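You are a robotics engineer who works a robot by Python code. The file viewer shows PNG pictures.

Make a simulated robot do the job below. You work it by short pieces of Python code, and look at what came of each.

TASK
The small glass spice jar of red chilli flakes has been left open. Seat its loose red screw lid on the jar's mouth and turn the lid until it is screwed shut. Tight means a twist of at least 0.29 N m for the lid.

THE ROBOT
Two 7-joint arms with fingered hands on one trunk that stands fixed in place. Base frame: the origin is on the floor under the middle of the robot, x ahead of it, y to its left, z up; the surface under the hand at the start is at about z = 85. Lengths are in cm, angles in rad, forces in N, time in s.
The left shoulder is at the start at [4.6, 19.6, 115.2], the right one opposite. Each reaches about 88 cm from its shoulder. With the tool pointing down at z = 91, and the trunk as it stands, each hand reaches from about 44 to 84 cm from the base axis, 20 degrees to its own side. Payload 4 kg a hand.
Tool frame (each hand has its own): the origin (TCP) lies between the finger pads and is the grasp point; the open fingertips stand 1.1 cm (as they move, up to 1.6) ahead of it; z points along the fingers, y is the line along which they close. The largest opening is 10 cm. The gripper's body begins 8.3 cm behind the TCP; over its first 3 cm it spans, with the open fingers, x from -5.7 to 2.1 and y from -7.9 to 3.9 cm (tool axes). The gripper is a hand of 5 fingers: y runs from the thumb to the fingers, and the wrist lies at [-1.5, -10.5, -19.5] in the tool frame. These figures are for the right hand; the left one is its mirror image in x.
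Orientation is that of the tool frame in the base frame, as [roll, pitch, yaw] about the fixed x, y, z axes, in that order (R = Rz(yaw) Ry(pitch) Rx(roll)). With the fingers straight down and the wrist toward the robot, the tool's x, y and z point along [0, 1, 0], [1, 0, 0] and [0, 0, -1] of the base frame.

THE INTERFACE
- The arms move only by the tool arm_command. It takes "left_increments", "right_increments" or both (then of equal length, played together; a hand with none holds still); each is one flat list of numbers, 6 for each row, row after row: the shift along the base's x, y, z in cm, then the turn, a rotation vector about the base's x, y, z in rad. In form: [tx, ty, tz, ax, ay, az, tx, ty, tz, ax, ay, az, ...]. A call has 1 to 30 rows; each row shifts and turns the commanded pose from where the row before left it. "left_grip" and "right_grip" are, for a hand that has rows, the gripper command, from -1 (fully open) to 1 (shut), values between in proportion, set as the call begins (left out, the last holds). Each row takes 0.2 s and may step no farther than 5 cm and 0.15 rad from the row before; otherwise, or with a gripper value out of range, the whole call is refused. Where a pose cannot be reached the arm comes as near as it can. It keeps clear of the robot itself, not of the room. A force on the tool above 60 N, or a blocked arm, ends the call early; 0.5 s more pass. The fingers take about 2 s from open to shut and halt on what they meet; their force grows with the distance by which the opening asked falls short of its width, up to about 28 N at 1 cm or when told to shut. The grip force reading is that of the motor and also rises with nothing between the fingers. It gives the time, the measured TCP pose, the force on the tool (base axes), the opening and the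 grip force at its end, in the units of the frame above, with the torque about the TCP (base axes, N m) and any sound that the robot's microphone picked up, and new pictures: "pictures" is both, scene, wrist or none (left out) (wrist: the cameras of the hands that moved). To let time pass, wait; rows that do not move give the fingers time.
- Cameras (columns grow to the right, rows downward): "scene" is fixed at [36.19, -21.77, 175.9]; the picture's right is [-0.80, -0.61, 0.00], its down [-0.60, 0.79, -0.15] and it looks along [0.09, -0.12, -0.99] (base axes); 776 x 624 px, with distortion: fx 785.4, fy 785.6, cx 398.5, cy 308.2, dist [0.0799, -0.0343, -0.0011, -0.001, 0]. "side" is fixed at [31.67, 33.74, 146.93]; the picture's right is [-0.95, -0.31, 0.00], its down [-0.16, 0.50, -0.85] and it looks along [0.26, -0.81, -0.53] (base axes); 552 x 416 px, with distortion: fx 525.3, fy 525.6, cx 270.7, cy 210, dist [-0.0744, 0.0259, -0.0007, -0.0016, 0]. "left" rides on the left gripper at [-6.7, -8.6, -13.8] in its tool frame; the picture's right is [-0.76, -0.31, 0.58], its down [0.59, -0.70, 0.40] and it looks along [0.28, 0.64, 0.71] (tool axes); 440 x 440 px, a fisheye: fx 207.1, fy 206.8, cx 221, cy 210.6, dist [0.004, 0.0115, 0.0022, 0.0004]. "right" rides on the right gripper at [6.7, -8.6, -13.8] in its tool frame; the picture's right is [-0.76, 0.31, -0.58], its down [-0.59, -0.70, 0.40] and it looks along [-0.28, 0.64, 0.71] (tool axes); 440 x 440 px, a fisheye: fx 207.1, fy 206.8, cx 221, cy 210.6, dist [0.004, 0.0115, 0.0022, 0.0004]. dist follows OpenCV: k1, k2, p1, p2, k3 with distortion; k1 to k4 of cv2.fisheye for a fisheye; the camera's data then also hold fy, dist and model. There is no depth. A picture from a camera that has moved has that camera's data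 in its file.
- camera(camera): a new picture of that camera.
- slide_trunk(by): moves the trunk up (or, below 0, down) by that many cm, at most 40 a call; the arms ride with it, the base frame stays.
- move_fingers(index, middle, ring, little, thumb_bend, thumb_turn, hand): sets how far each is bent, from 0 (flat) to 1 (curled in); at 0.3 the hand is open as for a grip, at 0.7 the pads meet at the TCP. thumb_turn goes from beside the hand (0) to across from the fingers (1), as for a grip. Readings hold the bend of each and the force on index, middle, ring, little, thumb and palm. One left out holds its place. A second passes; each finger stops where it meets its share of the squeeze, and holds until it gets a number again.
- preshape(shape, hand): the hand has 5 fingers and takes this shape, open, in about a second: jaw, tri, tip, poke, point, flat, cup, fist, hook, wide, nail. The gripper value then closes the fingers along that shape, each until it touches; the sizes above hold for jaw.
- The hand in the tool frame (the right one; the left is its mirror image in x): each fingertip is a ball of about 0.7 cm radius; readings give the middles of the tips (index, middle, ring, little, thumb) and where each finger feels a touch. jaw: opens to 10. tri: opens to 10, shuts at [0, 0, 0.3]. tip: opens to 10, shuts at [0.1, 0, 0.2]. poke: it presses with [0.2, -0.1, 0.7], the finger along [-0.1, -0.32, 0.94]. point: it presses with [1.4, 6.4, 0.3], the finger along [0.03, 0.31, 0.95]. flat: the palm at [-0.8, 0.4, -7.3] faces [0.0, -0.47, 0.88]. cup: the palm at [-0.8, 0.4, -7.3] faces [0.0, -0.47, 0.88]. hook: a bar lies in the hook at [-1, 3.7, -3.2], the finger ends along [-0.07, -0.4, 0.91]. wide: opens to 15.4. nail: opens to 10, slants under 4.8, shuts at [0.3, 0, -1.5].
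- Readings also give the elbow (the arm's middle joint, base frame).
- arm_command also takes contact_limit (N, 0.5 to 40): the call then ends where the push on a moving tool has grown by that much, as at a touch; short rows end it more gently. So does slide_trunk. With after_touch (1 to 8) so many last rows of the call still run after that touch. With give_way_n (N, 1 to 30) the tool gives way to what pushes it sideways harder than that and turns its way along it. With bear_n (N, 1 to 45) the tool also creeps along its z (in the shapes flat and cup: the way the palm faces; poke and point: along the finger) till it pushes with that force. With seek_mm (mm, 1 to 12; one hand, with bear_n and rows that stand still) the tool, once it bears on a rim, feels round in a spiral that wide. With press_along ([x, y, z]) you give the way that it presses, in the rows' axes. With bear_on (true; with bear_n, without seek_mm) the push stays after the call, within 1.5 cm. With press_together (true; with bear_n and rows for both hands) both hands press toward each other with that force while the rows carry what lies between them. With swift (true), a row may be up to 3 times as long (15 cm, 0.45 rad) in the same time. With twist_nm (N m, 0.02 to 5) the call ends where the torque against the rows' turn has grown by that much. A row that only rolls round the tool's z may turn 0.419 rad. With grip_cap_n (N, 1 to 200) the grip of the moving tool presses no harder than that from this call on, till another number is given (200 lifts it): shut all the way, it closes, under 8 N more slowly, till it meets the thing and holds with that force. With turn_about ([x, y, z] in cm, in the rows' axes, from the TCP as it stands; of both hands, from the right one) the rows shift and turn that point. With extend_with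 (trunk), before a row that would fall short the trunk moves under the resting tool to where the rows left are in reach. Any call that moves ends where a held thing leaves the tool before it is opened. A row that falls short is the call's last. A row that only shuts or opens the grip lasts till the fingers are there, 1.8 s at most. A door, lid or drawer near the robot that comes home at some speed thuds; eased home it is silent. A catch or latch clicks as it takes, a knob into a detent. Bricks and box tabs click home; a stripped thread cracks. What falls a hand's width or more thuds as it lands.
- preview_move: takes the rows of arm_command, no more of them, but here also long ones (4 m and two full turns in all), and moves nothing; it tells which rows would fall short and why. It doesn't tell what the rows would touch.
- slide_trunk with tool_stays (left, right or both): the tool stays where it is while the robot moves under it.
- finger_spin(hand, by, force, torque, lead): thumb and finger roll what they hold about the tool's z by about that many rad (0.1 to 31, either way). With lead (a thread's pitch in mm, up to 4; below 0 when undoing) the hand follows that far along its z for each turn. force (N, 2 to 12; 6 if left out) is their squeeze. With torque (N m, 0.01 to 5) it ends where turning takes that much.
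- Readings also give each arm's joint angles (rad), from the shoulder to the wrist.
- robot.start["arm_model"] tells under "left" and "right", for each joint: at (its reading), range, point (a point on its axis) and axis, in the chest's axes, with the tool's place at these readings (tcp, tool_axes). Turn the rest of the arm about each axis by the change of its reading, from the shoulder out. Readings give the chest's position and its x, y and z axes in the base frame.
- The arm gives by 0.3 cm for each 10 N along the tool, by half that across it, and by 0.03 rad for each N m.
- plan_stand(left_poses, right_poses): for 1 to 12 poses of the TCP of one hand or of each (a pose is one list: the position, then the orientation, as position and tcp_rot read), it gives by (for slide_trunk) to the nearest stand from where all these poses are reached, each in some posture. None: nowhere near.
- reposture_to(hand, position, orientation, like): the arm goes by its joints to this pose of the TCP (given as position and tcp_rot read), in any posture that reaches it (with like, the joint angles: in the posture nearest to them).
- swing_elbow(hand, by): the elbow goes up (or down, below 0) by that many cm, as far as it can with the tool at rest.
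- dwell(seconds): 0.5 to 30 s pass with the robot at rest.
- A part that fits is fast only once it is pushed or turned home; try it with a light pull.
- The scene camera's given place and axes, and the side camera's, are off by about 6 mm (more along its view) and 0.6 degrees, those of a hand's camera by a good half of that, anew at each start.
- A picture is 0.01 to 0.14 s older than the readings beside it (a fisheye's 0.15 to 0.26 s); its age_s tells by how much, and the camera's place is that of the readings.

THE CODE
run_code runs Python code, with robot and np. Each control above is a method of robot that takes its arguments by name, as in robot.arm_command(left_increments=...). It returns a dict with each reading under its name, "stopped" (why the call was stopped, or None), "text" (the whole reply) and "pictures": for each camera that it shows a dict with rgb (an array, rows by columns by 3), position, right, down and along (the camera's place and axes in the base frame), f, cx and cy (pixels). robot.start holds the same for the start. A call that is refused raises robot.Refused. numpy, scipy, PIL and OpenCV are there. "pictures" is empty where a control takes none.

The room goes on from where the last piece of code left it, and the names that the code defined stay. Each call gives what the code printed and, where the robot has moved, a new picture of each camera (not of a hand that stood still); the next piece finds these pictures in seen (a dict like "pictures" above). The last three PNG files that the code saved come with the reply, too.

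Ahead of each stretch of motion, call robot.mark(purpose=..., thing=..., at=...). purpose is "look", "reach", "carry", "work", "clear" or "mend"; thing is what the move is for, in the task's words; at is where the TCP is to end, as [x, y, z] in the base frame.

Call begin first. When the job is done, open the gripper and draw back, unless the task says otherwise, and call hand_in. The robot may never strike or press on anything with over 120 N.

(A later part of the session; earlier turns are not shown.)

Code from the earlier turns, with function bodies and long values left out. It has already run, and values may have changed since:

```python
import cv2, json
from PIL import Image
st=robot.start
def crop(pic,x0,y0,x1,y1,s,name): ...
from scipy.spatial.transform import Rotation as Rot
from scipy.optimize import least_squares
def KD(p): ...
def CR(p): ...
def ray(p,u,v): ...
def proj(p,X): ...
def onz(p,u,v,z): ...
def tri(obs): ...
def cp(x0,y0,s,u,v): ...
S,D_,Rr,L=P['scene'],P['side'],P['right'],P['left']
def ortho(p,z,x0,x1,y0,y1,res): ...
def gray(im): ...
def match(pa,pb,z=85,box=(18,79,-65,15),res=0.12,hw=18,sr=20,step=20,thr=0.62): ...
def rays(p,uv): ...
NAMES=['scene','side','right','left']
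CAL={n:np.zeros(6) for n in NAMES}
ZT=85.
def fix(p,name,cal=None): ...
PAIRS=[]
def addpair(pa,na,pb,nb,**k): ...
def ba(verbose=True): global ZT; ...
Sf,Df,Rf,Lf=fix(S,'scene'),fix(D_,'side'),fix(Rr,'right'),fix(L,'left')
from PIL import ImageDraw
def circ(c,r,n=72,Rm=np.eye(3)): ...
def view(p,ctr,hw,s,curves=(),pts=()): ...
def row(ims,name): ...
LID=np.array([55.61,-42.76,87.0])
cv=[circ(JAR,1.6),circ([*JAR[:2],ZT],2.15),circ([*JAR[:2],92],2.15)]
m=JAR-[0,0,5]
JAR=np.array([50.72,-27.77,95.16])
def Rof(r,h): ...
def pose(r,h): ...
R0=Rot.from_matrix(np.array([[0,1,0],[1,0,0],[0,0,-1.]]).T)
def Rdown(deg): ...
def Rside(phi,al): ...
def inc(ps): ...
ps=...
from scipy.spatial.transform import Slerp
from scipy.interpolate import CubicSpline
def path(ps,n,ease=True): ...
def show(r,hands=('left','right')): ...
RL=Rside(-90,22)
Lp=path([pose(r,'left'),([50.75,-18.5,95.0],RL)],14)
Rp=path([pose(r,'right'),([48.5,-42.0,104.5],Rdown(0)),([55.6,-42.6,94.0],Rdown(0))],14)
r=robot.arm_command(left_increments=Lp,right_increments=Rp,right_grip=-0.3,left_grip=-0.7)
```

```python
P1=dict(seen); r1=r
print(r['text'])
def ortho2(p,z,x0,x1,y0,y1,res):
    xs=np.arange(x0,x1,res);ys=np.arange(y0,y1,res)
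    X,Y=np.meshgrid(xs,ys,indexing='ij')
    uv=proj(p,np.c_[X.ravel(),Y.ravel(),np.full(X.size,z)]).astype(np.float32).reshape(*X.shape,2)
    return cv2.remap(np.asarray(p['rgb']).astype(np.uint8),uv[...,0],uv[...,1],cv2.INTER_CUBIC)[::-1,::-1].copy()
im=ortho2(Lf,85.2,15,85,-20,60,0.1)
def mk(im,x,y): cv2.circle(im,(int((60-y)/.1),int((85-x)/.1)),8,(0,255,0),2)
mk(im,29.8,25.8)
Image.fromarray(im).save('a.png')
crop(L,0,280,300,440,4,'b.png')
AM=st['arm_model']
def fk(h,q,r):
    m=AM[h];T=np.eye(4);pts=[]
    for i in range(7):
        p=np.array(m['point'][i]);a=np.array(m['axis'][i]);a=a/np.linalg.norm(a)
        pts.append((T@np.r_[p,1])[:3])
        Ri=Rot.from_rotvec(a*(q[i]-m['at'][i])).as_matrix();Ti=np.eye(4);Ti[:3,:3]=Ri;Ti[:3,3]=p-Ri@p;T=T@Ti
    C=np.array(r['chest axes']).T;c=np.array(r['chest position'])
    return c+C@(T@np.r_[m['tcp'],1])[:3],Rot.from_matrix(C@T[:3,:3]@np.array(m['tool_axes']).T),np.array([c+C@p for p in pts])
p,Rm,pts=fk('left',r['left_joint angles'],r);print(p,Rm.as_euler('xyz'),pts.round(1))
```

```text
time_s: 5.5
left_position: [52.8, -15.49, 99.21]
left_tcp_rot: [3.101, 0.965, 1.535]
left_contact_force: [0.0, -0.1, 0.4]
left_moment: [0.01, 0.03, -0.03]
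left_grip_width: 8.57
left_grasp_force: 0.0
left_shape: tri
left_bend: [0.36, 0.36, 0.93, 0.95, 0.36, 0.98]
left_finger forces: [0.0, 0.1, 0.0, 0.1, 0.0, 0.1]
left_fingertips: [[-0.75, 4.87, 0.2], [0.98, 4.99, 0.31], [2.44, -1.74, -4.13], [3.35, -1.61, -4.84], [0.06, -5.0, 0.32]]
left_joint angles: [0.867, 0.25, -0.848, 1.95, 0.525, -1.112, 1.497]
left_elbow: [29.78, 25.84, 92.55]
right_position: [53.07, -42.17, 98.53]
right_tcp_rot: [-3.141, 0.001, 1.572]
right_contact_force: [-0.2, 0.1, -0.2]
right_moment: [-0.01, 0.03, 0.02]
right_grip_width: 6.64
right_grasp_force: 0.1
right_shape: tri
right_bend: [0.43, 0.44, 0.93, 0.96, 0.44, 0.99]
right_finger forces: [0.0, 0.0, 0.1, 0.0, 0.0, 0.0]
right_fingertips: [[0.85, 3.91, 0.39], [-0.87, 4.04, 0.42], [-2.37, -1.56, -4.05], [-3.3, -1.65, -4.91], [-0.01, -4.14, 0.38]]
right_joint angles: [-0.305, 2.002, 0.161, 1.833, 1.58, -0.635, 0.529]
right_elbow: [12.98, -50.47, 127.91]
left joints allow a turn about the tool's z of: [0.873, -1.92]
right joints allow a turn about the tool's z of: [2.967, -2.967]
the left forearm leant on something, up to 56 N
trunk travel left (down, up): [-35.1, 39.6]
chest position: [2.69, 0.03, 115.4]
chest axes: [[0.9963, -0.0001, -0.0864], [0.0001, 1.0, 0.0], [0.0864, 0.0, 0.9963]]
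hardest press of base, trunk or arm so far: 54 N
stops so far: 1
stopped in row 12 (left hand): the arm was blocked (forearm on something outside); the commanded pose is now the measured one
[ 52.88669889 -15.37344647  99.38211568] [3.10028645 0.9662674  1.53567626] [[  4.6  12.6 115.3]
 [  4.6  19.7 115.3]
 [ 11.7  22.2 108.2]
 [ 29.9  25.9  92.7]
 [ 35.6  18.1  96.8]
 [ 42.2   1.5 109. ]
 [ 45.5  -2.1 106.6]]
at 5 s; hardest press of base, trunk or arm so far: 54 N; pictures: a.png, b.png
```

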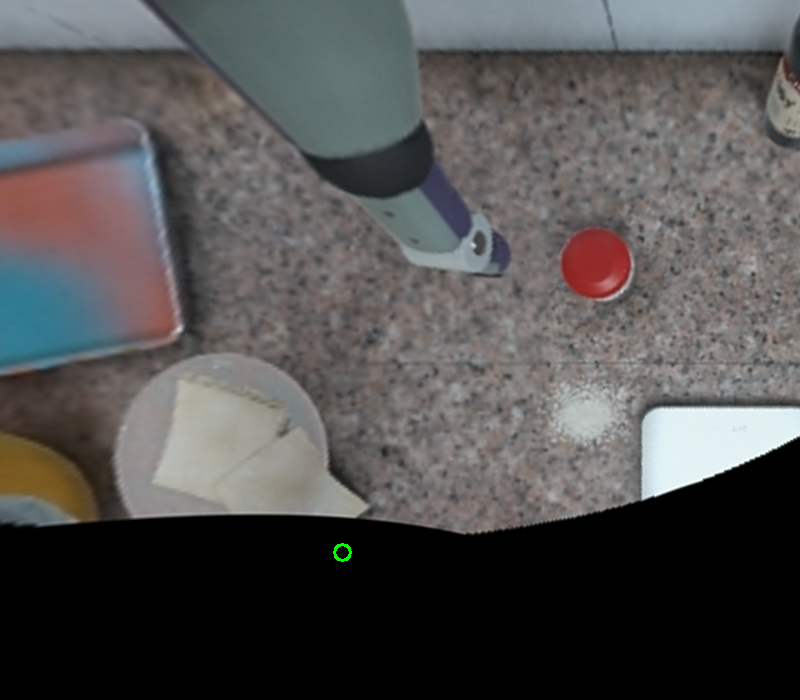

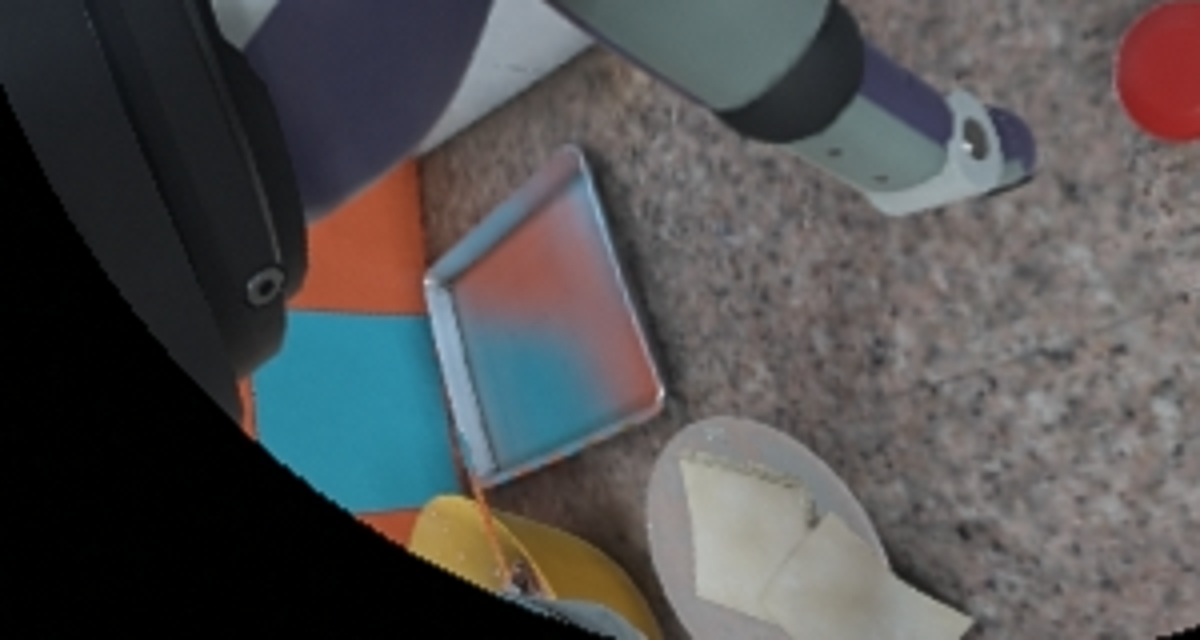

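```python
def jac(h,q,r):
    p,Rm,_=fk(h,q,r);J=np.zeros((6,7))
    for i in range(7):
        d=np.zeros(7);d[i]=1e-5;p2,R2,_=fk(h,q+d,r);J[:,i]=np.r_[(p2-p)/100,(R2*Rm.inv()).as_rotvec()]/1e-5
    return p,Rm,J
def follow(h,q,r,ps,n=40):
    q=np.array(q,float);out=[]
    for (p0,Ra),(p1,Rb) in zip(ps[:-1],ps[1:]):
        sl=Slerp([0,1],Rot.concatenate([Ra,Rb]))
        for t in np.linspace(0,1,n+1)[1:]:
            for _ in range(2):
                p,Rm,J=jac(h,q,r);e=np.r_[(np.array(p0)*(1-t)+np.array(p1)*t-p)/100,(sl(t)*Rm.inv()).as_rotvec()]
                q=q+np.linalg.pinv(J)@e
        out.append(q.copy())
    return out
def swing(h,q,r,dz):
    q=np.array(q,float);p0,R_,pts=fk(h,q,r);z0=pts[3,2]
    for _ in range(400):
        p,Rm,J=jac(h,q,r);nv=np.linalg.svd(J)[2][-1]
        if (fk(h,q+1e-3*nv,r)[2][3,2]-fk(h,q,r)[2][3,2])*dz<0: nv=-nv
        q=q+0.01*nv+np.linalg.pinv(J)@np.r_[(p0-p)/100,(R_*Rm.inv()).as_rotvec()]
        if abs(fk(h,q,r)[2][3,2]-z0)>=abs(dz):break
    return q
q=follow('left',st['left_joint angles'],r,[pose(st,'left'),pose(r,'left')])[-1]
print('model',q.round(2),fk('left',q,r)[2][3].round(1),'real',r['left_joint angles'])
q=follow('right',st['right_joint angles'],r,[pose(st,'right'),pose(r,'right')])[-1]
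print('model',q.round(2),fk('right',q,r)[2][3].round(1),'real',r['right_joint angles'])
G=np.array([50.75,-27.45,89.9])
for dz in(10,15,20,25,30):
    q=swing('left',r['left_joint angles'],r,dz)
    qs=follow('left',q,r,[pose(r,'left'),([50.75,-21,92.5],RL),(G,RL)],20)
    print(dz,q.round(2),fk('left',q,r)[2][3].round(1),'->',[(a.round(2),fk('left',a,r)[2][3].round(1)) for a in qs], fk('left',qs[-1],r)[2][5].round(1))
```

```text
model [ 0.62 -0.04 -0.54  1.95  0.41 -1.3   1.11] [24.4 16.6 87.2] real [0.867, 0.25, -0.848, 1.95, 0.525, -1.112, 1.497]
model [-0.31  1.98  0.18  1.83  1.56 -0.65  0.53] [ 12.9 -50.8 127.3] real [-0.305, 2.002, 0.161, 1.833, 1.58, -0.635, 0.529]
10 [ 1.23  0.44 -1.28  1.95  0.55 -0.89  1.93] [ 34.4  31.8 102.8] -> [(array([ 0.93,  0.31, -1.25,  1.83,  0.2 , -0.67,  2.07]), array([30.4, 27.5, 93.7])), (array([ 0.89,  0.13, -1.26,  1.64,  0.09, -0.64,  2.08]), array([30.1, 21.1, 92.1]))] [40.2 -8.8 95.8]
15 [ 1.41  0.48 -1.48  1.95  0.52 -0.8   2.13] [ 35.7  32.7 107.7] -> [(array([ 1.07,  0.35, -1.4 ,  1.83,  0.12, -0.65,  2.3 ]), array([32.6, 28.5, 97.2])), (array([ 1.02,  0.16, -1.41,  1.64,  0.03, -0.64,  2.31]), array([32.6, 22.1, 95.2]))] [40.2 -8.8 95.8]
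20 [ 1.59  0.47 -1.68  1.95  0.47 -0.72  2.35] [ 36.5  32.6 112.7] -> [(array([ 1.21,  0.36, -1.56,  1.83,  0.03, -0.64,  2.53]), array([ 34.5,  28.9, 100.8])), (array([ 1.15,  0.17, -1.56,  1.64, -0.04, -0.64,  2.54]), array([34.7, 22.4, 98.6]))] [40.2 -8.8 95.8]
25 [ 1.76  0.44 -1.88  1.95  0.38 -0.65  2.59] [ 36.8  31.7 117.7] -> [(array([ 1.35,  0.35, -1.72,  1.83, -0.07, -0.64,  2.77]), array([ 36.2,  28.6, 104.7])), (array([ 1.28,  0.16, -1.72,  1.64, -0.11, -0.65,  2.78]), array([ 36.5,  22.1, 102.3]))] [40.2 -8.8 95.8]
30 [ 1.93  0.37 -2.07  1.95  0.25 -0.59  2.89] [ 36.7  29.7 122.7] -> [(array([ 1.5 ,  0.31, -1.9 ,  1.83, -0.17, -0.66,  3.04]), array([ 37.6,  27.5, 109.2])), (array([ 1.43,  0.12, -1.89,  1.64, -0.18, -0.67,  3.05]), array([ 38. ,  21. , 106.7]))] [40.2 -8.8 95.8]
at 5 s; hardest press of base, trunk or arm so far: 54 N; pictures: none, as the robot has not moved
```

```python
robot.mark(purpose='mend',thing='left elbow, up and clear of the counter',at=r['left_position'])
r=robot.swing_elbow(hand='left',by=22)
show(r,('left',))
addpair(P1['scene'],'scene',P1['right'],'right',sr=8,box=(30,79,-65,0))
addpair(P1['scene'],'scene',P1['left'],'left',sr=8,box=(30,79,-55,5))
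ba()
```

```text
t 7.3 stopped: None
left | position=[52.75, -15.48, 99.22] | tcp_rot=[3.106, 0.967, 1.54] | contact_force=[-0.6, 0.6, -0.5] | moment=[-0.02, -0.02, 0.0] | grip_width=8.57 | grasp_force=0.0 | shape=tri | bend=[0.36, 0.36, 0.93, 0.95, 0.36, 0.98] | finger forces=[0.0, 0.0, 0.0, 0.0, 0.0, 0.0] | fingertips=[[-0.75, 4.87, 0.2], [0.98, 4.99, 0.31], [2.44, -1.74, -4.13], [3.35, -1.61, -4.84], [0.06, -5.0, 0.32]] | joint angles=[1.641, 0.464, -1.752, 1.948, 0.435, -0.693, 2.429] | elbow=[36.55, 32.24, 114.32]
chest position [2.57, 0.05, 115.56]
hardest press of base, trunk or arm so far 54 N
stops so far 1
scene right 105 [ 0.29 -0.11  0.97] [0.03 0.03]
scene left 79 [-0.11  0.18  0.9 ] [0.13 0.13]
scene [-0.59  0.53 -0.23] [ 0.22 -0.62  0.2 ] sd [0.15 0.14 0.07]
side [-0.27  0.21 -0.17] [-0.19 -0.24 -0.08] sd [0.16 0.06 0.08]
right [ 0.3   0.3  -0.35] [ 0.48  0.37 -0.13] sd [0.06 0.1  0.09]
left [ 0.16 -0.06  0.47] [ 0.34  0.13 -0.12] sd [0.06 0.1  0.09]
ZT 84.74 0.04 resid [0.015, 0.024, 0.006, 0.02, 0.013]
at 7 s; hardest press of base, trunk or arm so far: 54 N; pictures: scene, side
```

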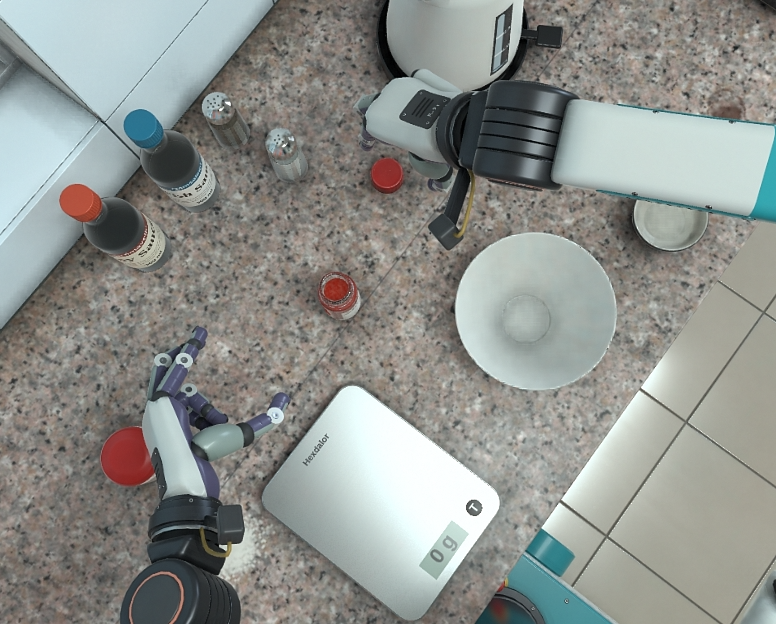

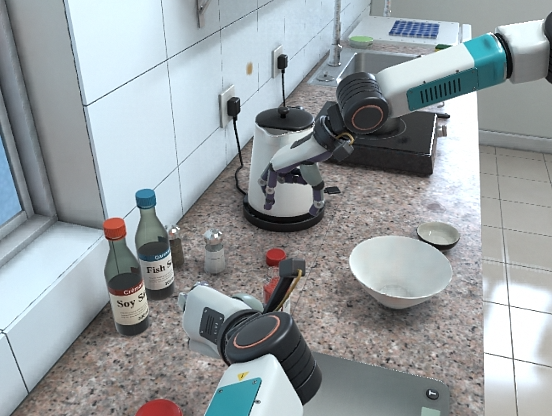

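```python
NU={}
def key(p): return tuple(np.round(np.r_[p['position'],p['along']],4))
def app(p,c):
    R0_=CR(p); q=dict(p); q['position']=np.array(p['position'])+R0_.T@c[:3]
    q['right'],q['down'],q['along']=Rot.from_rotvec(c[3:]).as_matrix().T@R0_; return q
def fix(p,name,cal=None,nu=None):
    c=(CAL if cal is None else cal)[name].copy()
    if name in('left','right'): c=c+(NU if nu is None else nu).get(key(p),0)
    return app(p,c)
def ba():
    global ZT
    ks=list(dict.fromkeys([key(P_[3]) for P_ in PAIRS if P_[4] in('left','right')]))
    def un(x): return {n:x[6*i:6*i+6] for i,n in enumerate(NAMES)},x[24],{k:x[25+6*i:31+6*i] for i,k in enumerate(ks)}
    def hit(p,d,z):
        w=d@CR(p);o=np.array(p['position']);return o+w*((z-o[2])/w[:,2])[:,None]
    def parts(x):
        cal,z,nu=un(x)
        return [(hit(fix(pa,na,cal,nu),da,z)-hit(fix(pb,nb,cal,nu),db,z))[:,:2].ravel() for pa,na,da,pb,nb,db in PAIRS]
    def res(x):
        cal,z,nu=un(x); r=np.concatenate(parts(x))/0.04
        r=np.sign(r)*np.sqrt(2*(np.sqrt(1+r*r)-1))
        pr=[cal[n]/(np.array([.4,.4,.6,.007,.007,.007])*(1 if n in('scene','side') else .6)) for n in NAMES]
        pn=[nu[k]/np.array([.05,.05,.05,.0015,.0015,.0015]) for k in ks]
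        return np.r_[r,np.concatenate(pr+pn),(z-85)/0.5]
    x0=np.r_[np.concatenate([CAL[n] for n in NAMES]),ZT,np.concatenate([NU.get(k,np.zeros(6)) for k in ks])]
    s=least_squares(res,x0,x_scale=np.r_[[1,1,1,.02,.02,.02]*4,1,[1,1,1,.02,.02,.02]*len(ks)])
    cal,ZT,nu=un(s.x); CAL.update(cal); NU.update(nu)
    sd=np.sqrt(np.diag(np.linalg.inv(s.jac.T@s.jac)))
    for i,n in enumerate(NAMES): print(n,CAL[n][:3].round(2),np.degrees(CAL[n][3:]).round(2),'sd',sd[6*i:6*i+3].round(2))
    print('nu',[np.r_[v[:3],np.degrees(v[3:])].round(2).tolist() for v in nu.values()])
    print('ZT',round(ZT,2),sd[24].round(2),'resid',[float(np.median(abs(r)).round(3)) for r in parts(s.x)])
L2=robot.camera(camera='left')['pictures']['left']
addpair(S,'scene',L2,'left',sr=8,box=(30,79,-55,5))
ba()
def remeasure():
    global Sf,Df,Rf
    Sf,Df,Rf=fix(S,'scene'),fix(D_,'side'),fix(Rr,'right')
    a=(Sf,*cp(300,140,6,523,197));b=(Df,*cp(240,230,9,324,216));c=(Rf,*cp(100,140,8,719,602))
    l=tri([a,b,c])
    a=(Sf,*cp(300,140,6,217,885));b=(Df,*cp(240,230,9,335,380));c=(Rf,*cp(100,140,8,282,230))
    j=tri([a,b,c]); print('lid',l,'jar',j); return l[0],j[0]
LID,JAR=remeasure()
R1f=fix(P1['right'],'right');L2f=fix(L2,'left')
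cv=[circ(LID,1.87),circ([*LID[:2],ZT],1.87)]
row([view(Sf,LID,25,10,cv),view(L2f,LID,18,14,cv),view(R1f,LID,21,12,cv)],'a.png')
cv=[circ(JAR,1.65),circ([*JAR[:2],ZT],2.15),circ([*JAR[:2],JAR[2]-3.2],2.15)]
m=JAR-[0,0,5]
row([view(Sf,m,31,8,cv),view(L2f,m,36,8,cv),view(R1f,m,42,7,cv)],'b.png')
```

```text
scene left 116 [-0.05  0.01  0.91] [0.04 0.03]
scene [-0.95  0.21  0.1 ] [-0.17 -0.27  0.29] sd [0.15 0.14 0.18]
side [-0.11  0.18  0.24] [-0.21 -0.08 -0.05] sd [0.18 0.07 0.19]
right [ 0.31  0.21 -0.55] [ 0.19  0.02 -0.07] sd [0.09 0.13 0.13]
left [0.27 0.05 0.24] [ 0.25  0.28 -0.02] sd [0.09 0.12 0.12]
nu [[0.05, -0.07, 0.03, 0.02, 0.07, -0.04], [-0.01, -0.03, 0.04, -0.02, 0.03, 0.13], [-0.04, 0.08, -0.04, 0.01, -0.06, 0.03], [0.0, 0.01, -0.02, -0.0, 0.03, -0.03], [0.01, 0.02, -0.02, 0.06, -0.03, -0.1]]
ZT 85.12 0.11 resid [0.005, 0.011, 0.007, 0.007, 0.009, 0.014]
lid (array([ 55.75, -43.04,  86.83]), [0.04, 0.06, 0.09]) jar (array([ 50.79, -27.98,  95.03]), [0.03, 0.11, 0.14])
a.png [(361, 147, 10), (301, 242, 14), (157, 236, 12)]
b.png [(308, 264, 8), (249, 255, 8), (23, 167, 7)]
at 7 s; hardest press of base, trunk or arm so far: 54 N; pictures: a.png, b.png
```

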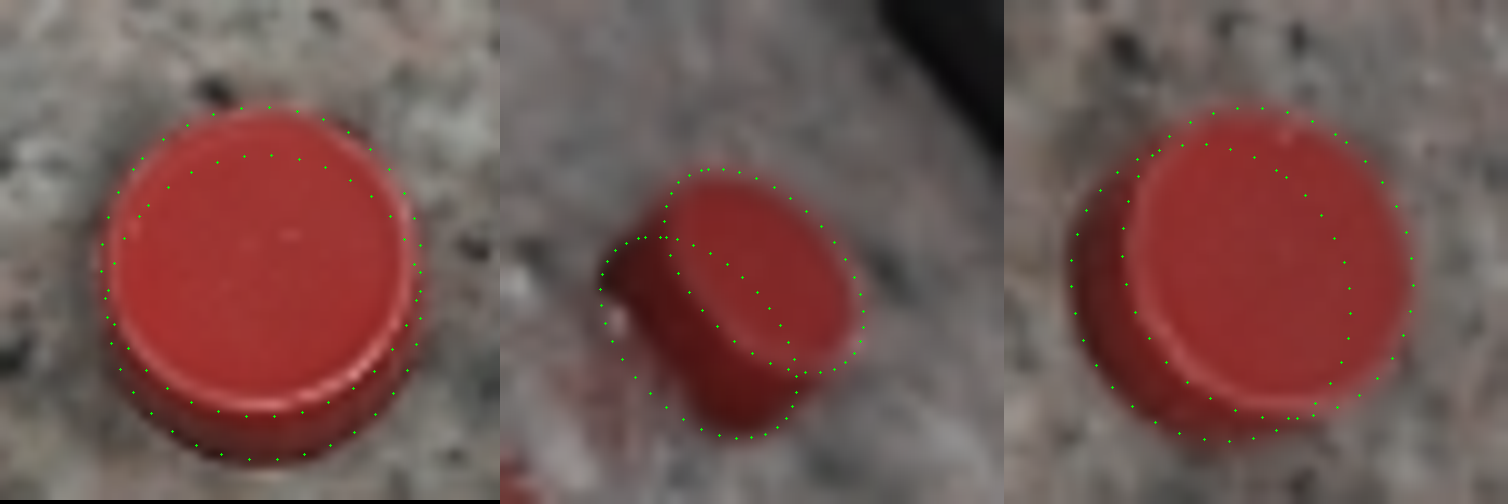

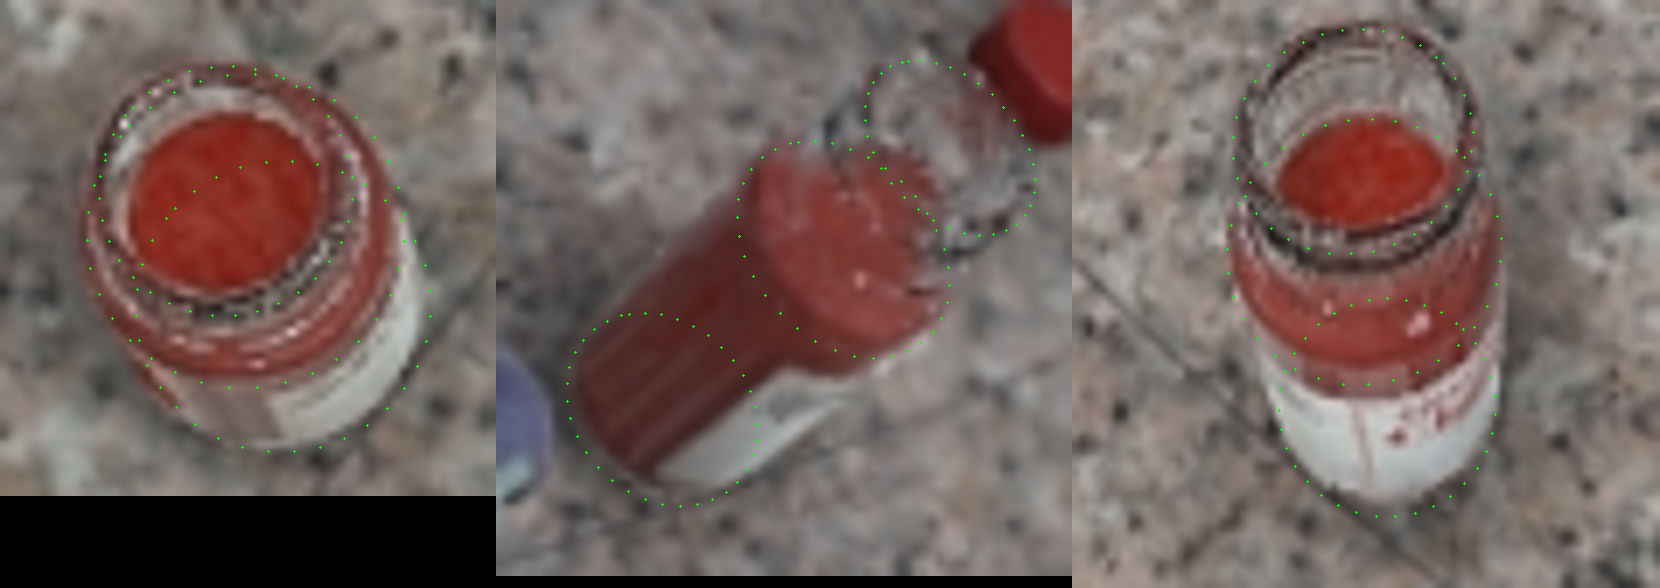

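```python
RL=Rside(-90,24)
robot.mark(purpose='reach',thing='red screw lid (right hand) and spice jar (left hand)',at=[55.75,-43.04,89.0])
Lp=path([pose(r,'left'),([50.85,-23.0,92.6],RL)],8)
Rp=path([pose(r,'right'),([55.3,-42.9,92.5],Rdown(0)),([55.75,-43.04,89.0],Rdown(0))],8)
r=robot.arm_command(left_increments=Lp,right_increments=Rp,right_grip=-0.15,left_grip=-0.5)
show(r)
```

```text
t 9.5 stopped: None
left | position=[50.92, -23.08, 92.63] | tcp_rot=[3.133, 1.146, 1.566] | contact_force=[0.2, 0.1, 0.5] | moment=[0.01, -0.02, 0.01] | grip_width=7.52 | grasp_force=0.0 | shape=tri | bend=[0.4, 0.4, 0.94, 0.96, 0.4, 0.99] | finger forces=[0.0, 0.0, 0.0, 0.0, 0.0, 0.0] | fingertips=[[-0.88, 4.39, 0.27], [0.9, 4.53, 0.38], [2.44, -1.74, -4.13], [3.28, -1.58, -4.85], [0.05, -4.61, 0.26]] | joint angles=[1.281, 0.295, -1.623, 1.792, 0.056, -0.682, 2.567] | elbow=[36.1, 26.83, 102.75]
right | position=[55.8, -43.13, 88.95] | tcp_rot=[3.14, 0.001, 1.572] | contact_force=[0.2, -0.8, 0.5] | moment=[0.01, 0.0, 0.02] | grip_width=5.92 | grasp_force=0.1 | shape=tri | bend=[0.47, 0.47, 0.93, 0.96, 0.46, 1.0] | finger forces=[0.0, 0.1, 0.0, 0.1, 0.0, 0.1] | fingertips=[[0.86, 3.64, 0.33], [-0.91, 3.59, 0.42], [-2.45, -1.75, -4.11], [-3.3, -1.65, -4.91], [0.02, -3.73, 0.24]] | joint angles=[-0.688, 2.077, 0.25, 1.7, 1.449, -0.384, 0.661] | elbow=[18.62, -49.54, 125.49]
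left joints allow a turn about the tool's z of [6.109, -2.793]
right joints allow a turn about the tool's z of [0.0, 0.0]
chest position [2.56, 0.0, 115.4]
hardest press of base, trunk or arm so far 54 N
stops so far 1
at 10 s; hardest press of base, trunk or arm so far: 54 N; pictures: scene, right, left, side
```

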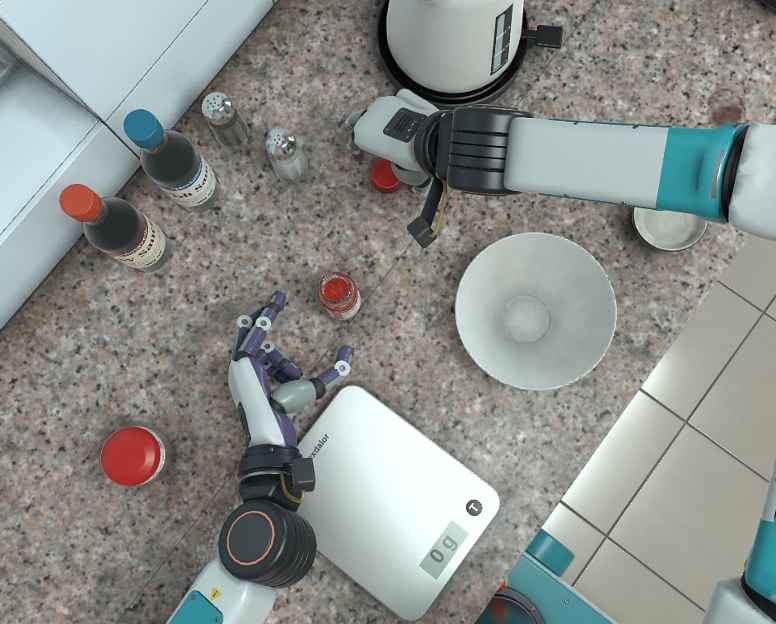

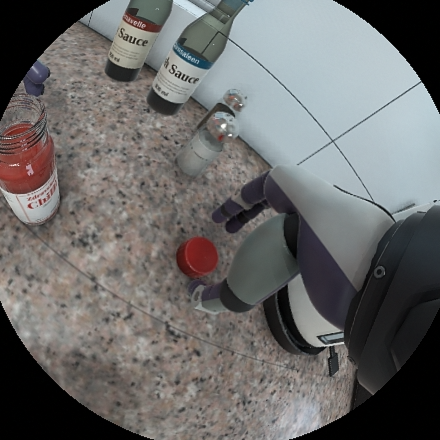

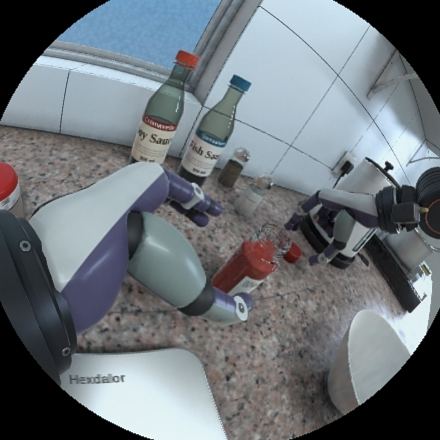

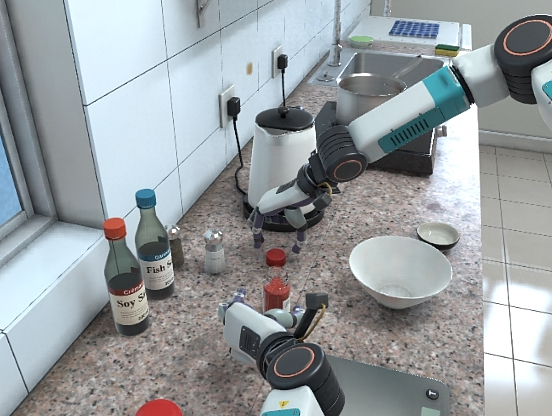

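```python
P2=dict(seen); r2=r
addpair(S,'scene',P2['right'],'right',sr=8,box=(38,76,-60,-20))
addpair(S,'scene',P2['left'],'left',sr=8,box=(34,76,-55,-10))
ba()
LID,JAR=remeasure()
def tips(r,h):
    p,Rm=pose(r,h); return p+Rm.apply(np.array(r[h+'_fingertips']))
R2f=fix(P2['right'],'right');L2f=fix(P2['left'],'left');S2f=fix(P2['scene'],'scene');D2f=fix(P2['side'],'side')
cv=[circ(LID,1.87),circ([*LID[:2],ZT],1.87)]
tp=tips(r,'right')[[0,1,4]]
row([view(R2f,LID,62,5,cv,tp),view(L2f,LID+[0,0,1],30,9,cv,tp),view(D2f,LID+[0,0,1],34,8,cv,tp)],'a.png')
cv=[circ(JAR,1.65),circ([*JAR[:2],ZT],2.15),circ([*JAR[:2],JAR[2]-3.2],2.15)]
tp=tips(r,'left')[[0,1,4]]
m=JAR-[0,0,4]
row([view(S2f,m+[0,3,0],62,5,cv,tp),view(L2f,m+[0,2,0],70,5,cv,tp),view(R2f,m,70,4,cv,tp)],'b.png')
print(robot.preview_move(right_increments=inc([pose(r,'right'),([*LID[:2],86.4],Rdown(0))]))['text'])
```

```text
scene right 70 [-0.12 -0.2   0.97] [0.05 0.04]
scene left 58 [-0.03 -0.12  0.89] [0.06 0.09]
scene [-0.96  0.27  0.33] [-0.19 -0.25  0.38] sd [0.15 0.14 0.13]
side [-0.13  0.17  0.47] [-0.21 -0.   -0.  ] sd [0.17 0.07 0.15]
right [ 0.19  0.13 -0.57] [0.16 0.02 0.01] sd [0.08 0.12 0.12]
left [0.32 0.06 0.23] [0.24 0.29 0.04] sd [0.08 0.12 0.12]
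nu [[0.07, -0.04, 0.04, -0.01, 0.09, -0.06], [0.0, -0.02, 0.03, 0.02, 0.07, 0.14], [0.0, 0.15, -0.09, -0.03, -0.04, 0.02], [0.0, 0.01, -0.03, -0.01, 0.08, -0.03], [0.01, 0.01, -0.02, 0.04, 0.02, -0.11], [-0.07, -0.11, 0.04, 0.06, -0.05, 0.04], [0.01, -0.0, 0.03, -0.03, -0.12, 0.0]]
ZT 85.25 0.09 resid [0.005, 0.011, 0.007, 0.007, 0.008, 0.014, 0.006, 0.01]
lid (array([ 55.62, -42.94,  86.96]), [0.04, 0.05, 0.09]) jar (array([ 50.7 , -27.94,  95.12]), [0.03, 0.11, 0.14])
a.png [(139, 192, 5), (267, 215, 9), (241, 215, 8)]
b.png [(260, 253, 5), (168, 192, 5), (-46, 93, 4)]
every row is in reach
right fingertips at the last pose, as now bent (base frame): [[59.1, -42.0, 86.1], [59.1, -43.8, 86.1], [53.9, -45.3, 90.7], [54.0, -46.2, 91.5], [51.8, -42.9, 86.3]]
at 10 s; hardest press of base, trunk or arm so far: 54 N; pictures: scene, side, a.png, b.png
```

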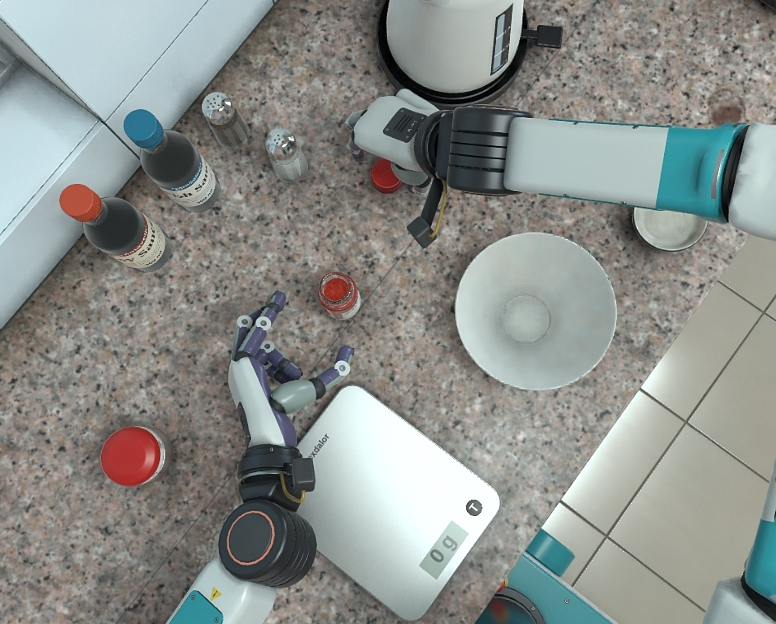

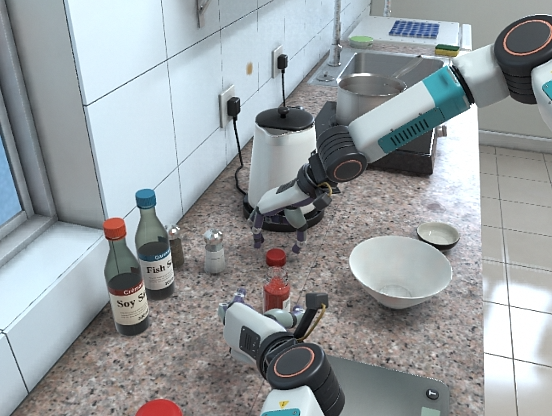

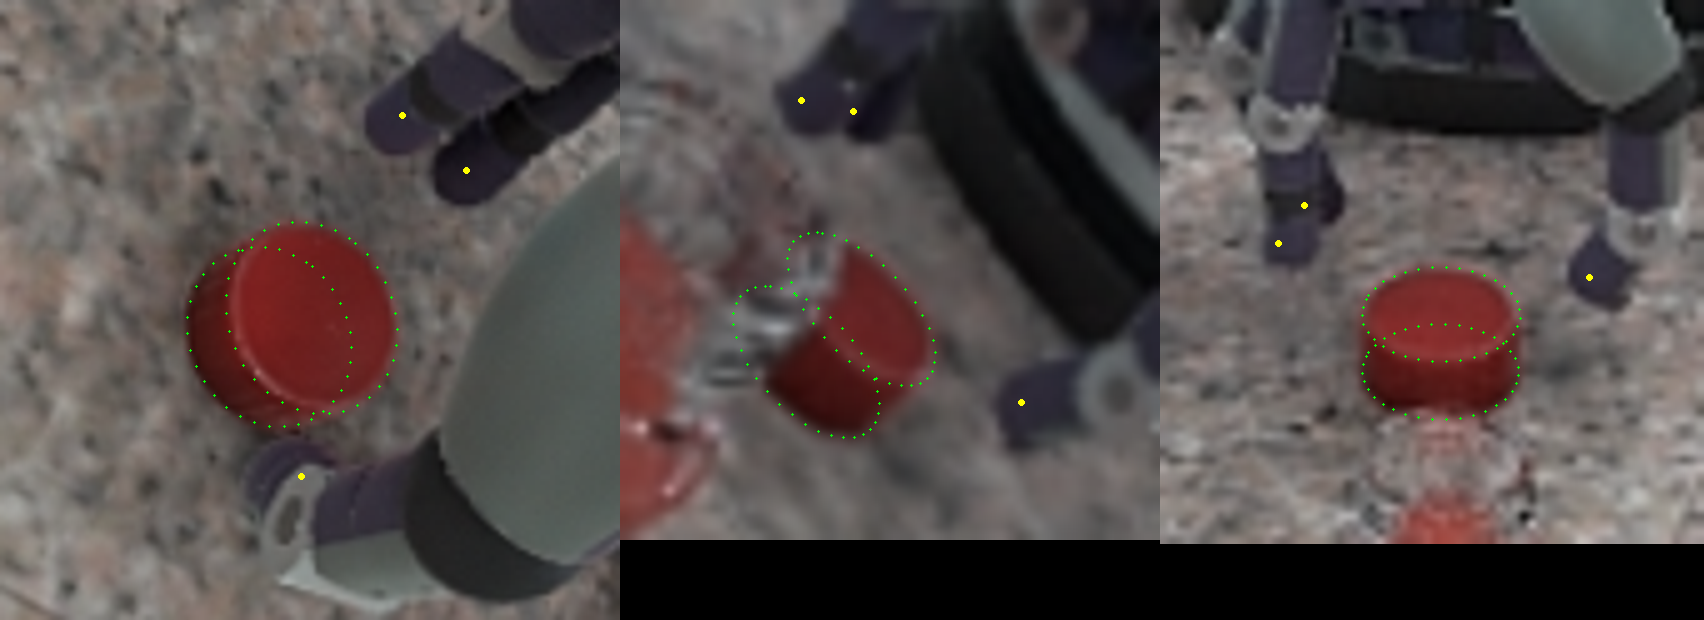

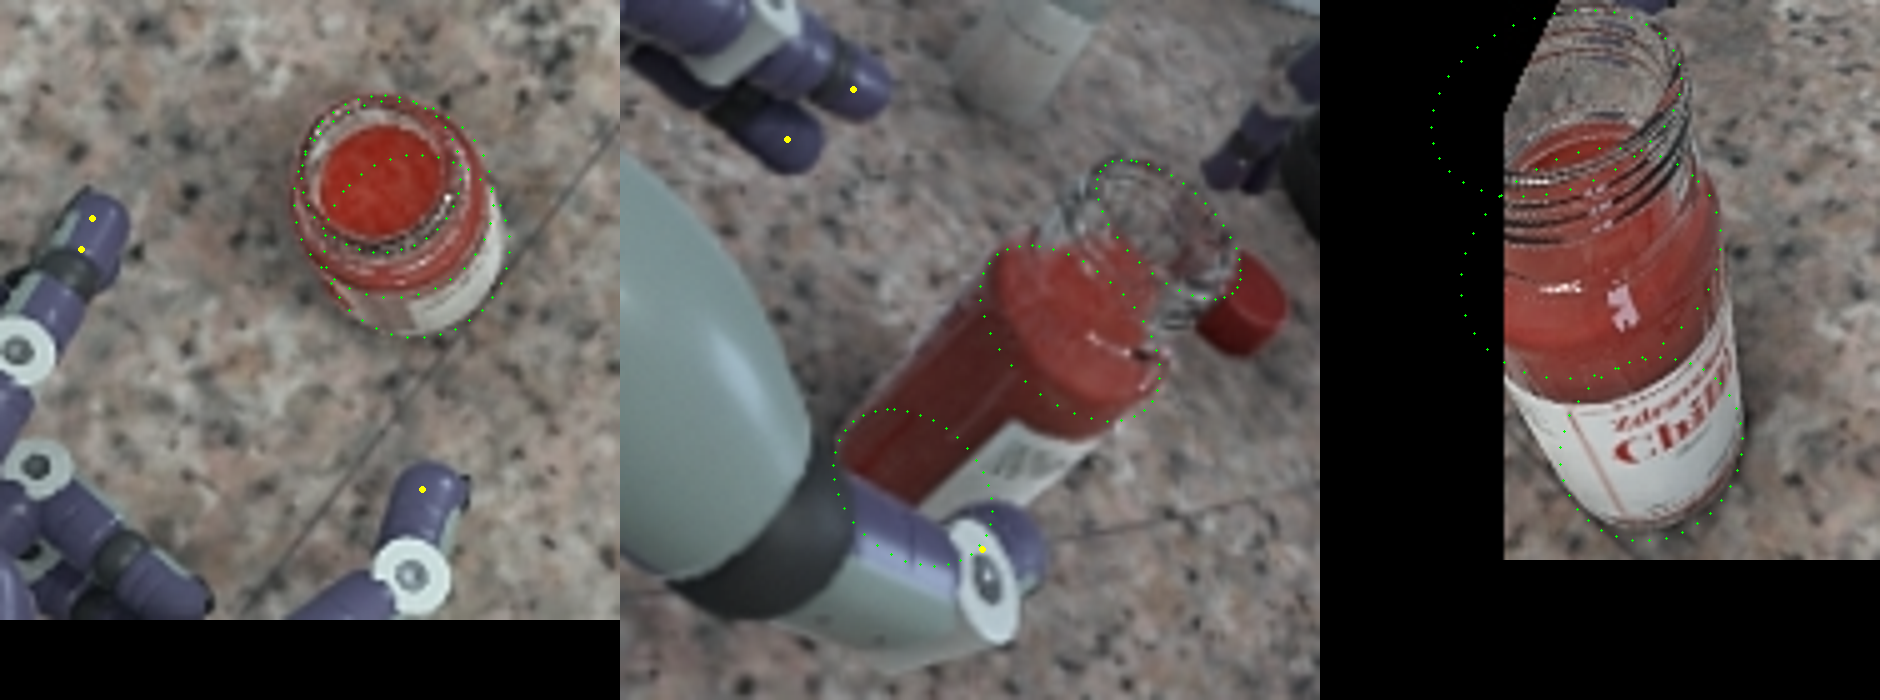

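```python
robot.mark(purpose='reach',thing='red screw lid (right hand) and spice jar (left hand)',at=[55.7,-42.98,86.5])
Lp=path([pose(r,'left'),([50.8,-27.75,89.8],RL)],6)
Rp=path([pose(r,'right'),([55.7,-42.98,86.5],Rdown(0))],6)
r=robot.arm_command(left_increments=Lp,right_increments=Rp,contact_limit=4)
show(r)
```

```text
t 12.9 stopped: None
left | position=[50.81, -27.5, 89.77] | tcp_rot=[-3.137, 1.155, 1.57] | contact_force=[0.4, -0.7, -0.7] | moment=[-0.01, 0.02, 0.01] | grip_width=7.52 | grasp_force=0.0 | shape=tri | bend=[0.4, 0.4, 0.94, 0.96, 0.4, 0.99] | finger forces=[0.0, 0.0, 0.1, 0.1, 0.0, 0.0] | fingertips=[[-0.88, 4.39, 0.27], [0.9, 4.53, 0.38], [2.44, -1.74, -4.13], [3.28, -1.58, -4.85], [0.05, -4.61, 0.26]] | joint angles=[1.182, 0.162, -1.583, 1.639, 0.007, -0.654, 2.522] | elbow=[35.19, 22.09, 99.44]
right | position=[55.6, -42.84, 86.58] | tcp_rot=[-3.141, 0.001, 1.572] | contact_force=[-0.2, 0.0, -0.2] | moment=[-0.01, 0.03, 0.02] | grip_width=5.92 | grasp_force=0.1 | shape=tri | bend=[0.47, 0.47, 0.93, 0.96, 0.46, 1.0] | finger forces=[0.0, 0.1, 0.0, 0.0, 0.0, 0.0] | fingertips=[[0.86, 3.64, 0.33], [-0.91, 3.59, 0.42], [-2.45, -1.75, -4.11], [-3.3, -1.65, -4.91], [0.02, -3.73, 0.24]] | joint angles=[-0.761, 2.082, 0.267, 1.693, 1.344, -0.344, 0.763] | elbow=[19.57, -49.31, 124.38]
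left joints allow a turn about the tool's z of [3.142, -2.793]
right joints allow a turn about the tool's z of [0.0, 0.0]
chest position [2.57, 0.0, 115.37]
hardest press of base, trunk or arm so far 54 N
stops so far 1
at 13 s; hardest press of base, trunk or arm so far: 54 N; pictures: scene, right, left, side
```

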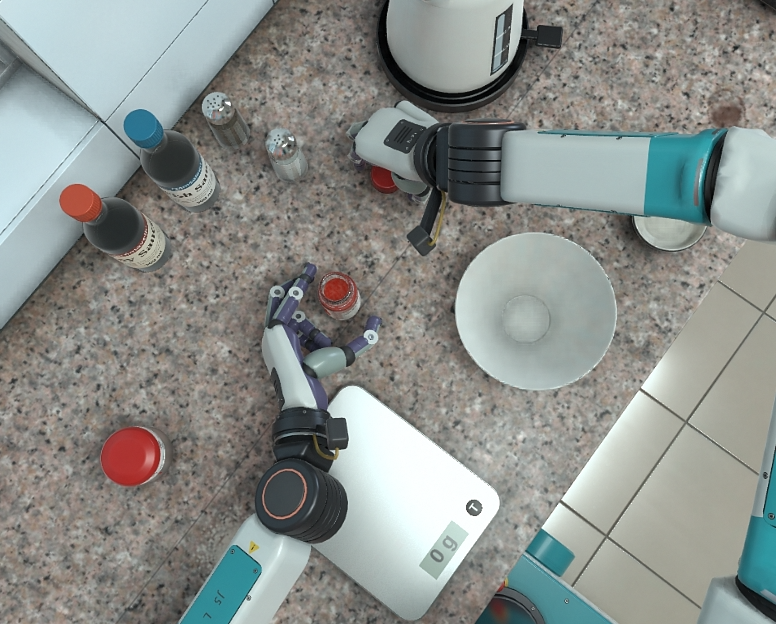

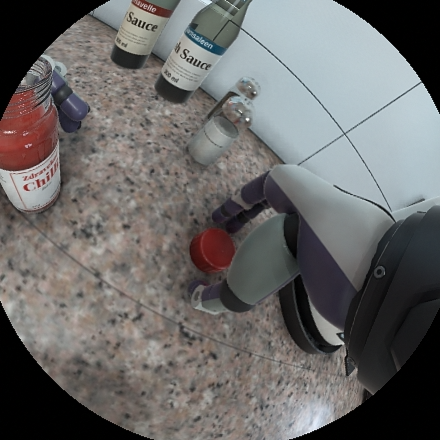

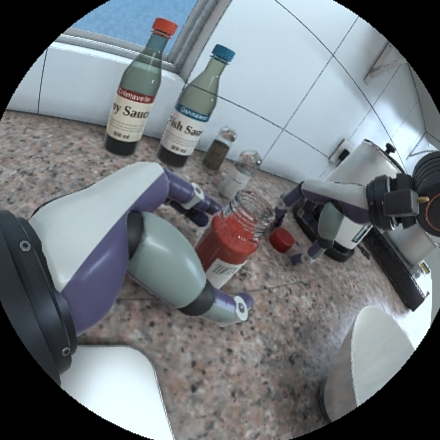

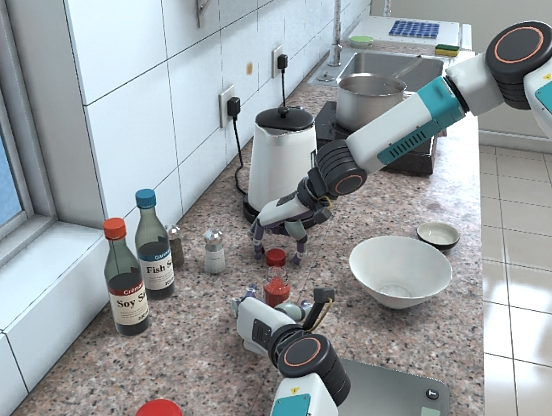

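```python
P3=dict(seen); r3=r
robot.mark(purpose='reach',thing='red screw lid (right hand) and spice jar (left hand)',at=[55.68,-42.96,86.5])
r=robot.arm_command(left_increments=[0,-0.18,0,0,0,0]+[0]*6*7,right_increments=[0.03,-0.07,-0.05,0,0,0]+[0]*6*7,left_grip=1,right_grip=1)
show(r)
```

```text
t 14.9 stopped: None
left | position=[50.8, -27.79, 89.82] | tcp_rot=[-3.137, 1.155, 1.57] | contact_force=[0.5, 0.0, 0.4] | mean force=[0.37, 0.09, 0.15] | moment=[-0.02, 0.03, 0.0] | grip_width=4.19 | grasp_force=0.1 | shape=tri | bend=[0.54, 0.51, 0.94, 0.96, 0.51, 1.0] | finger forces=[0.7, 0.1, 0.1, 0.1, 0.3, 0.0] | fingertips=[[-0.92, 2.62, 0.42], [0.88, 2.98, 0.43], [2.44, -1.74, -4.13], [3.28, -1.58, -4.85], [0.02, -2.94, 0.29]] | touch=[[-0.87, 2.12, -0.11], None, None, None, None] | joint angles=[1.182, 0.157, -1.581, 1.634, 0.007, -0.654, 2.522] | elbow=[35.09, 21.81, 99.49]
right | position=[55.64, -42.95, 86.6] | tcp_rot=[-3.141, 0.001, 1.572] | contact_force=[-0.3, 0.0, -0.2] | mean force=[-0.09, 0.1, -0.21] | moment=[0.0, -0.01, -0.01] | grip_width=2.77 | grasp_force=19.5 | shape=tri | bend=[0.61, 0.61, 0.96, 0.99, 0.55, 1.0] | finger forces=[10.7, 9.5, 0.0, 0.1, 19.9, 0.1] | fingertips=[[0.91, 1.9, 0.38], [-0.88, 1.82, 0.24], [-2.28, -1.82, -4.43], [-3.17, -1.72, -5.39], [0.04, -2.75, 0.3]] | touch=[[0.74, 1.5, 0.33], [-0.76, 1.51, 0.31], None, None, [0.02, -2.25, 0.21]] | joint angles=[-0.761, 2.08, 0.265, 1.691, 1.349, -0.342, 0.757] | elbow=[19.57, -49.31, 124.38]
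left joints allow a turn about the tool's z of [2.793, -2.793]
right joints allow a turn about the tool's z of [0.0, 0.0]
chest position [2.58, 0.0, 115.37]
hardest press of base, trunk or arm so far 54 N
stops so far 1
at 15 s; hardest press of base, trunk or arm so far: 54 N; pictures: scene, right, left, side
```

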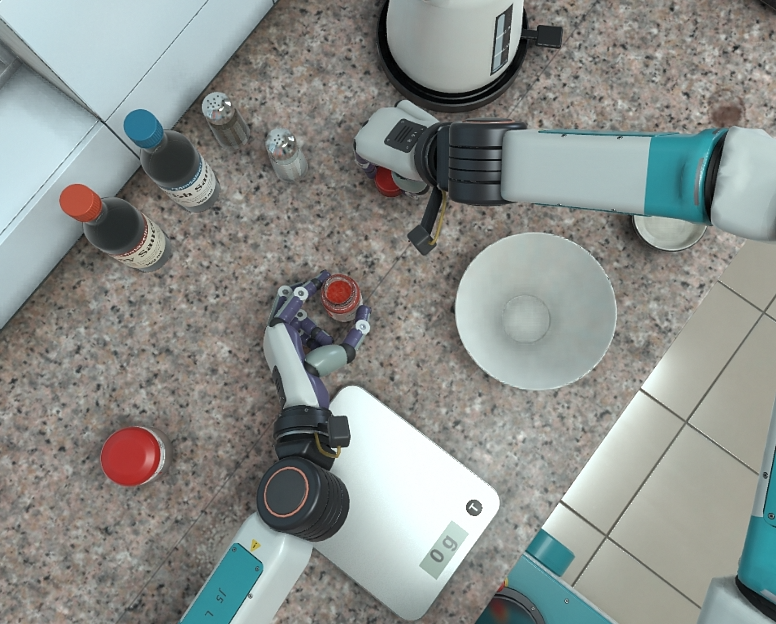

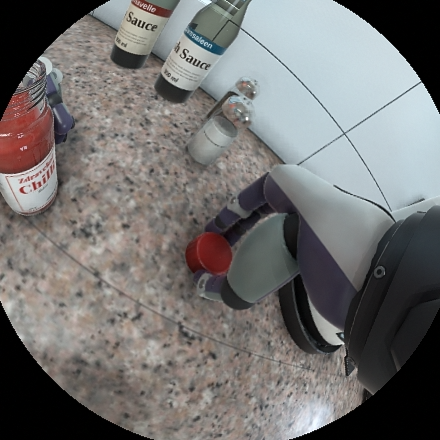

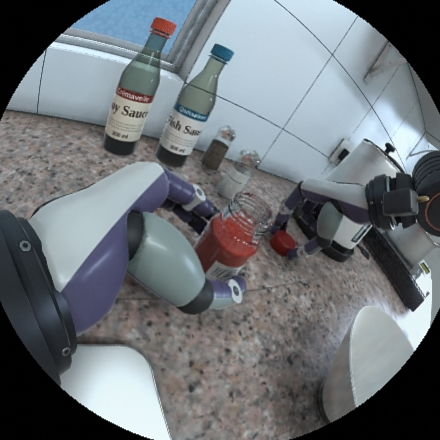

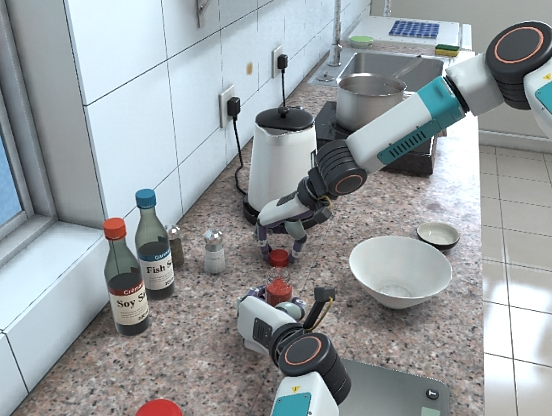

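```python
P4=dict(seen); r4=r
c=robot.camera(camera='left'); print(c['text'])
```

```text
taken
at 15 s; hardest press of base, trunk or arm so far: 54 N; pictures: none, as the robot has not moved
```

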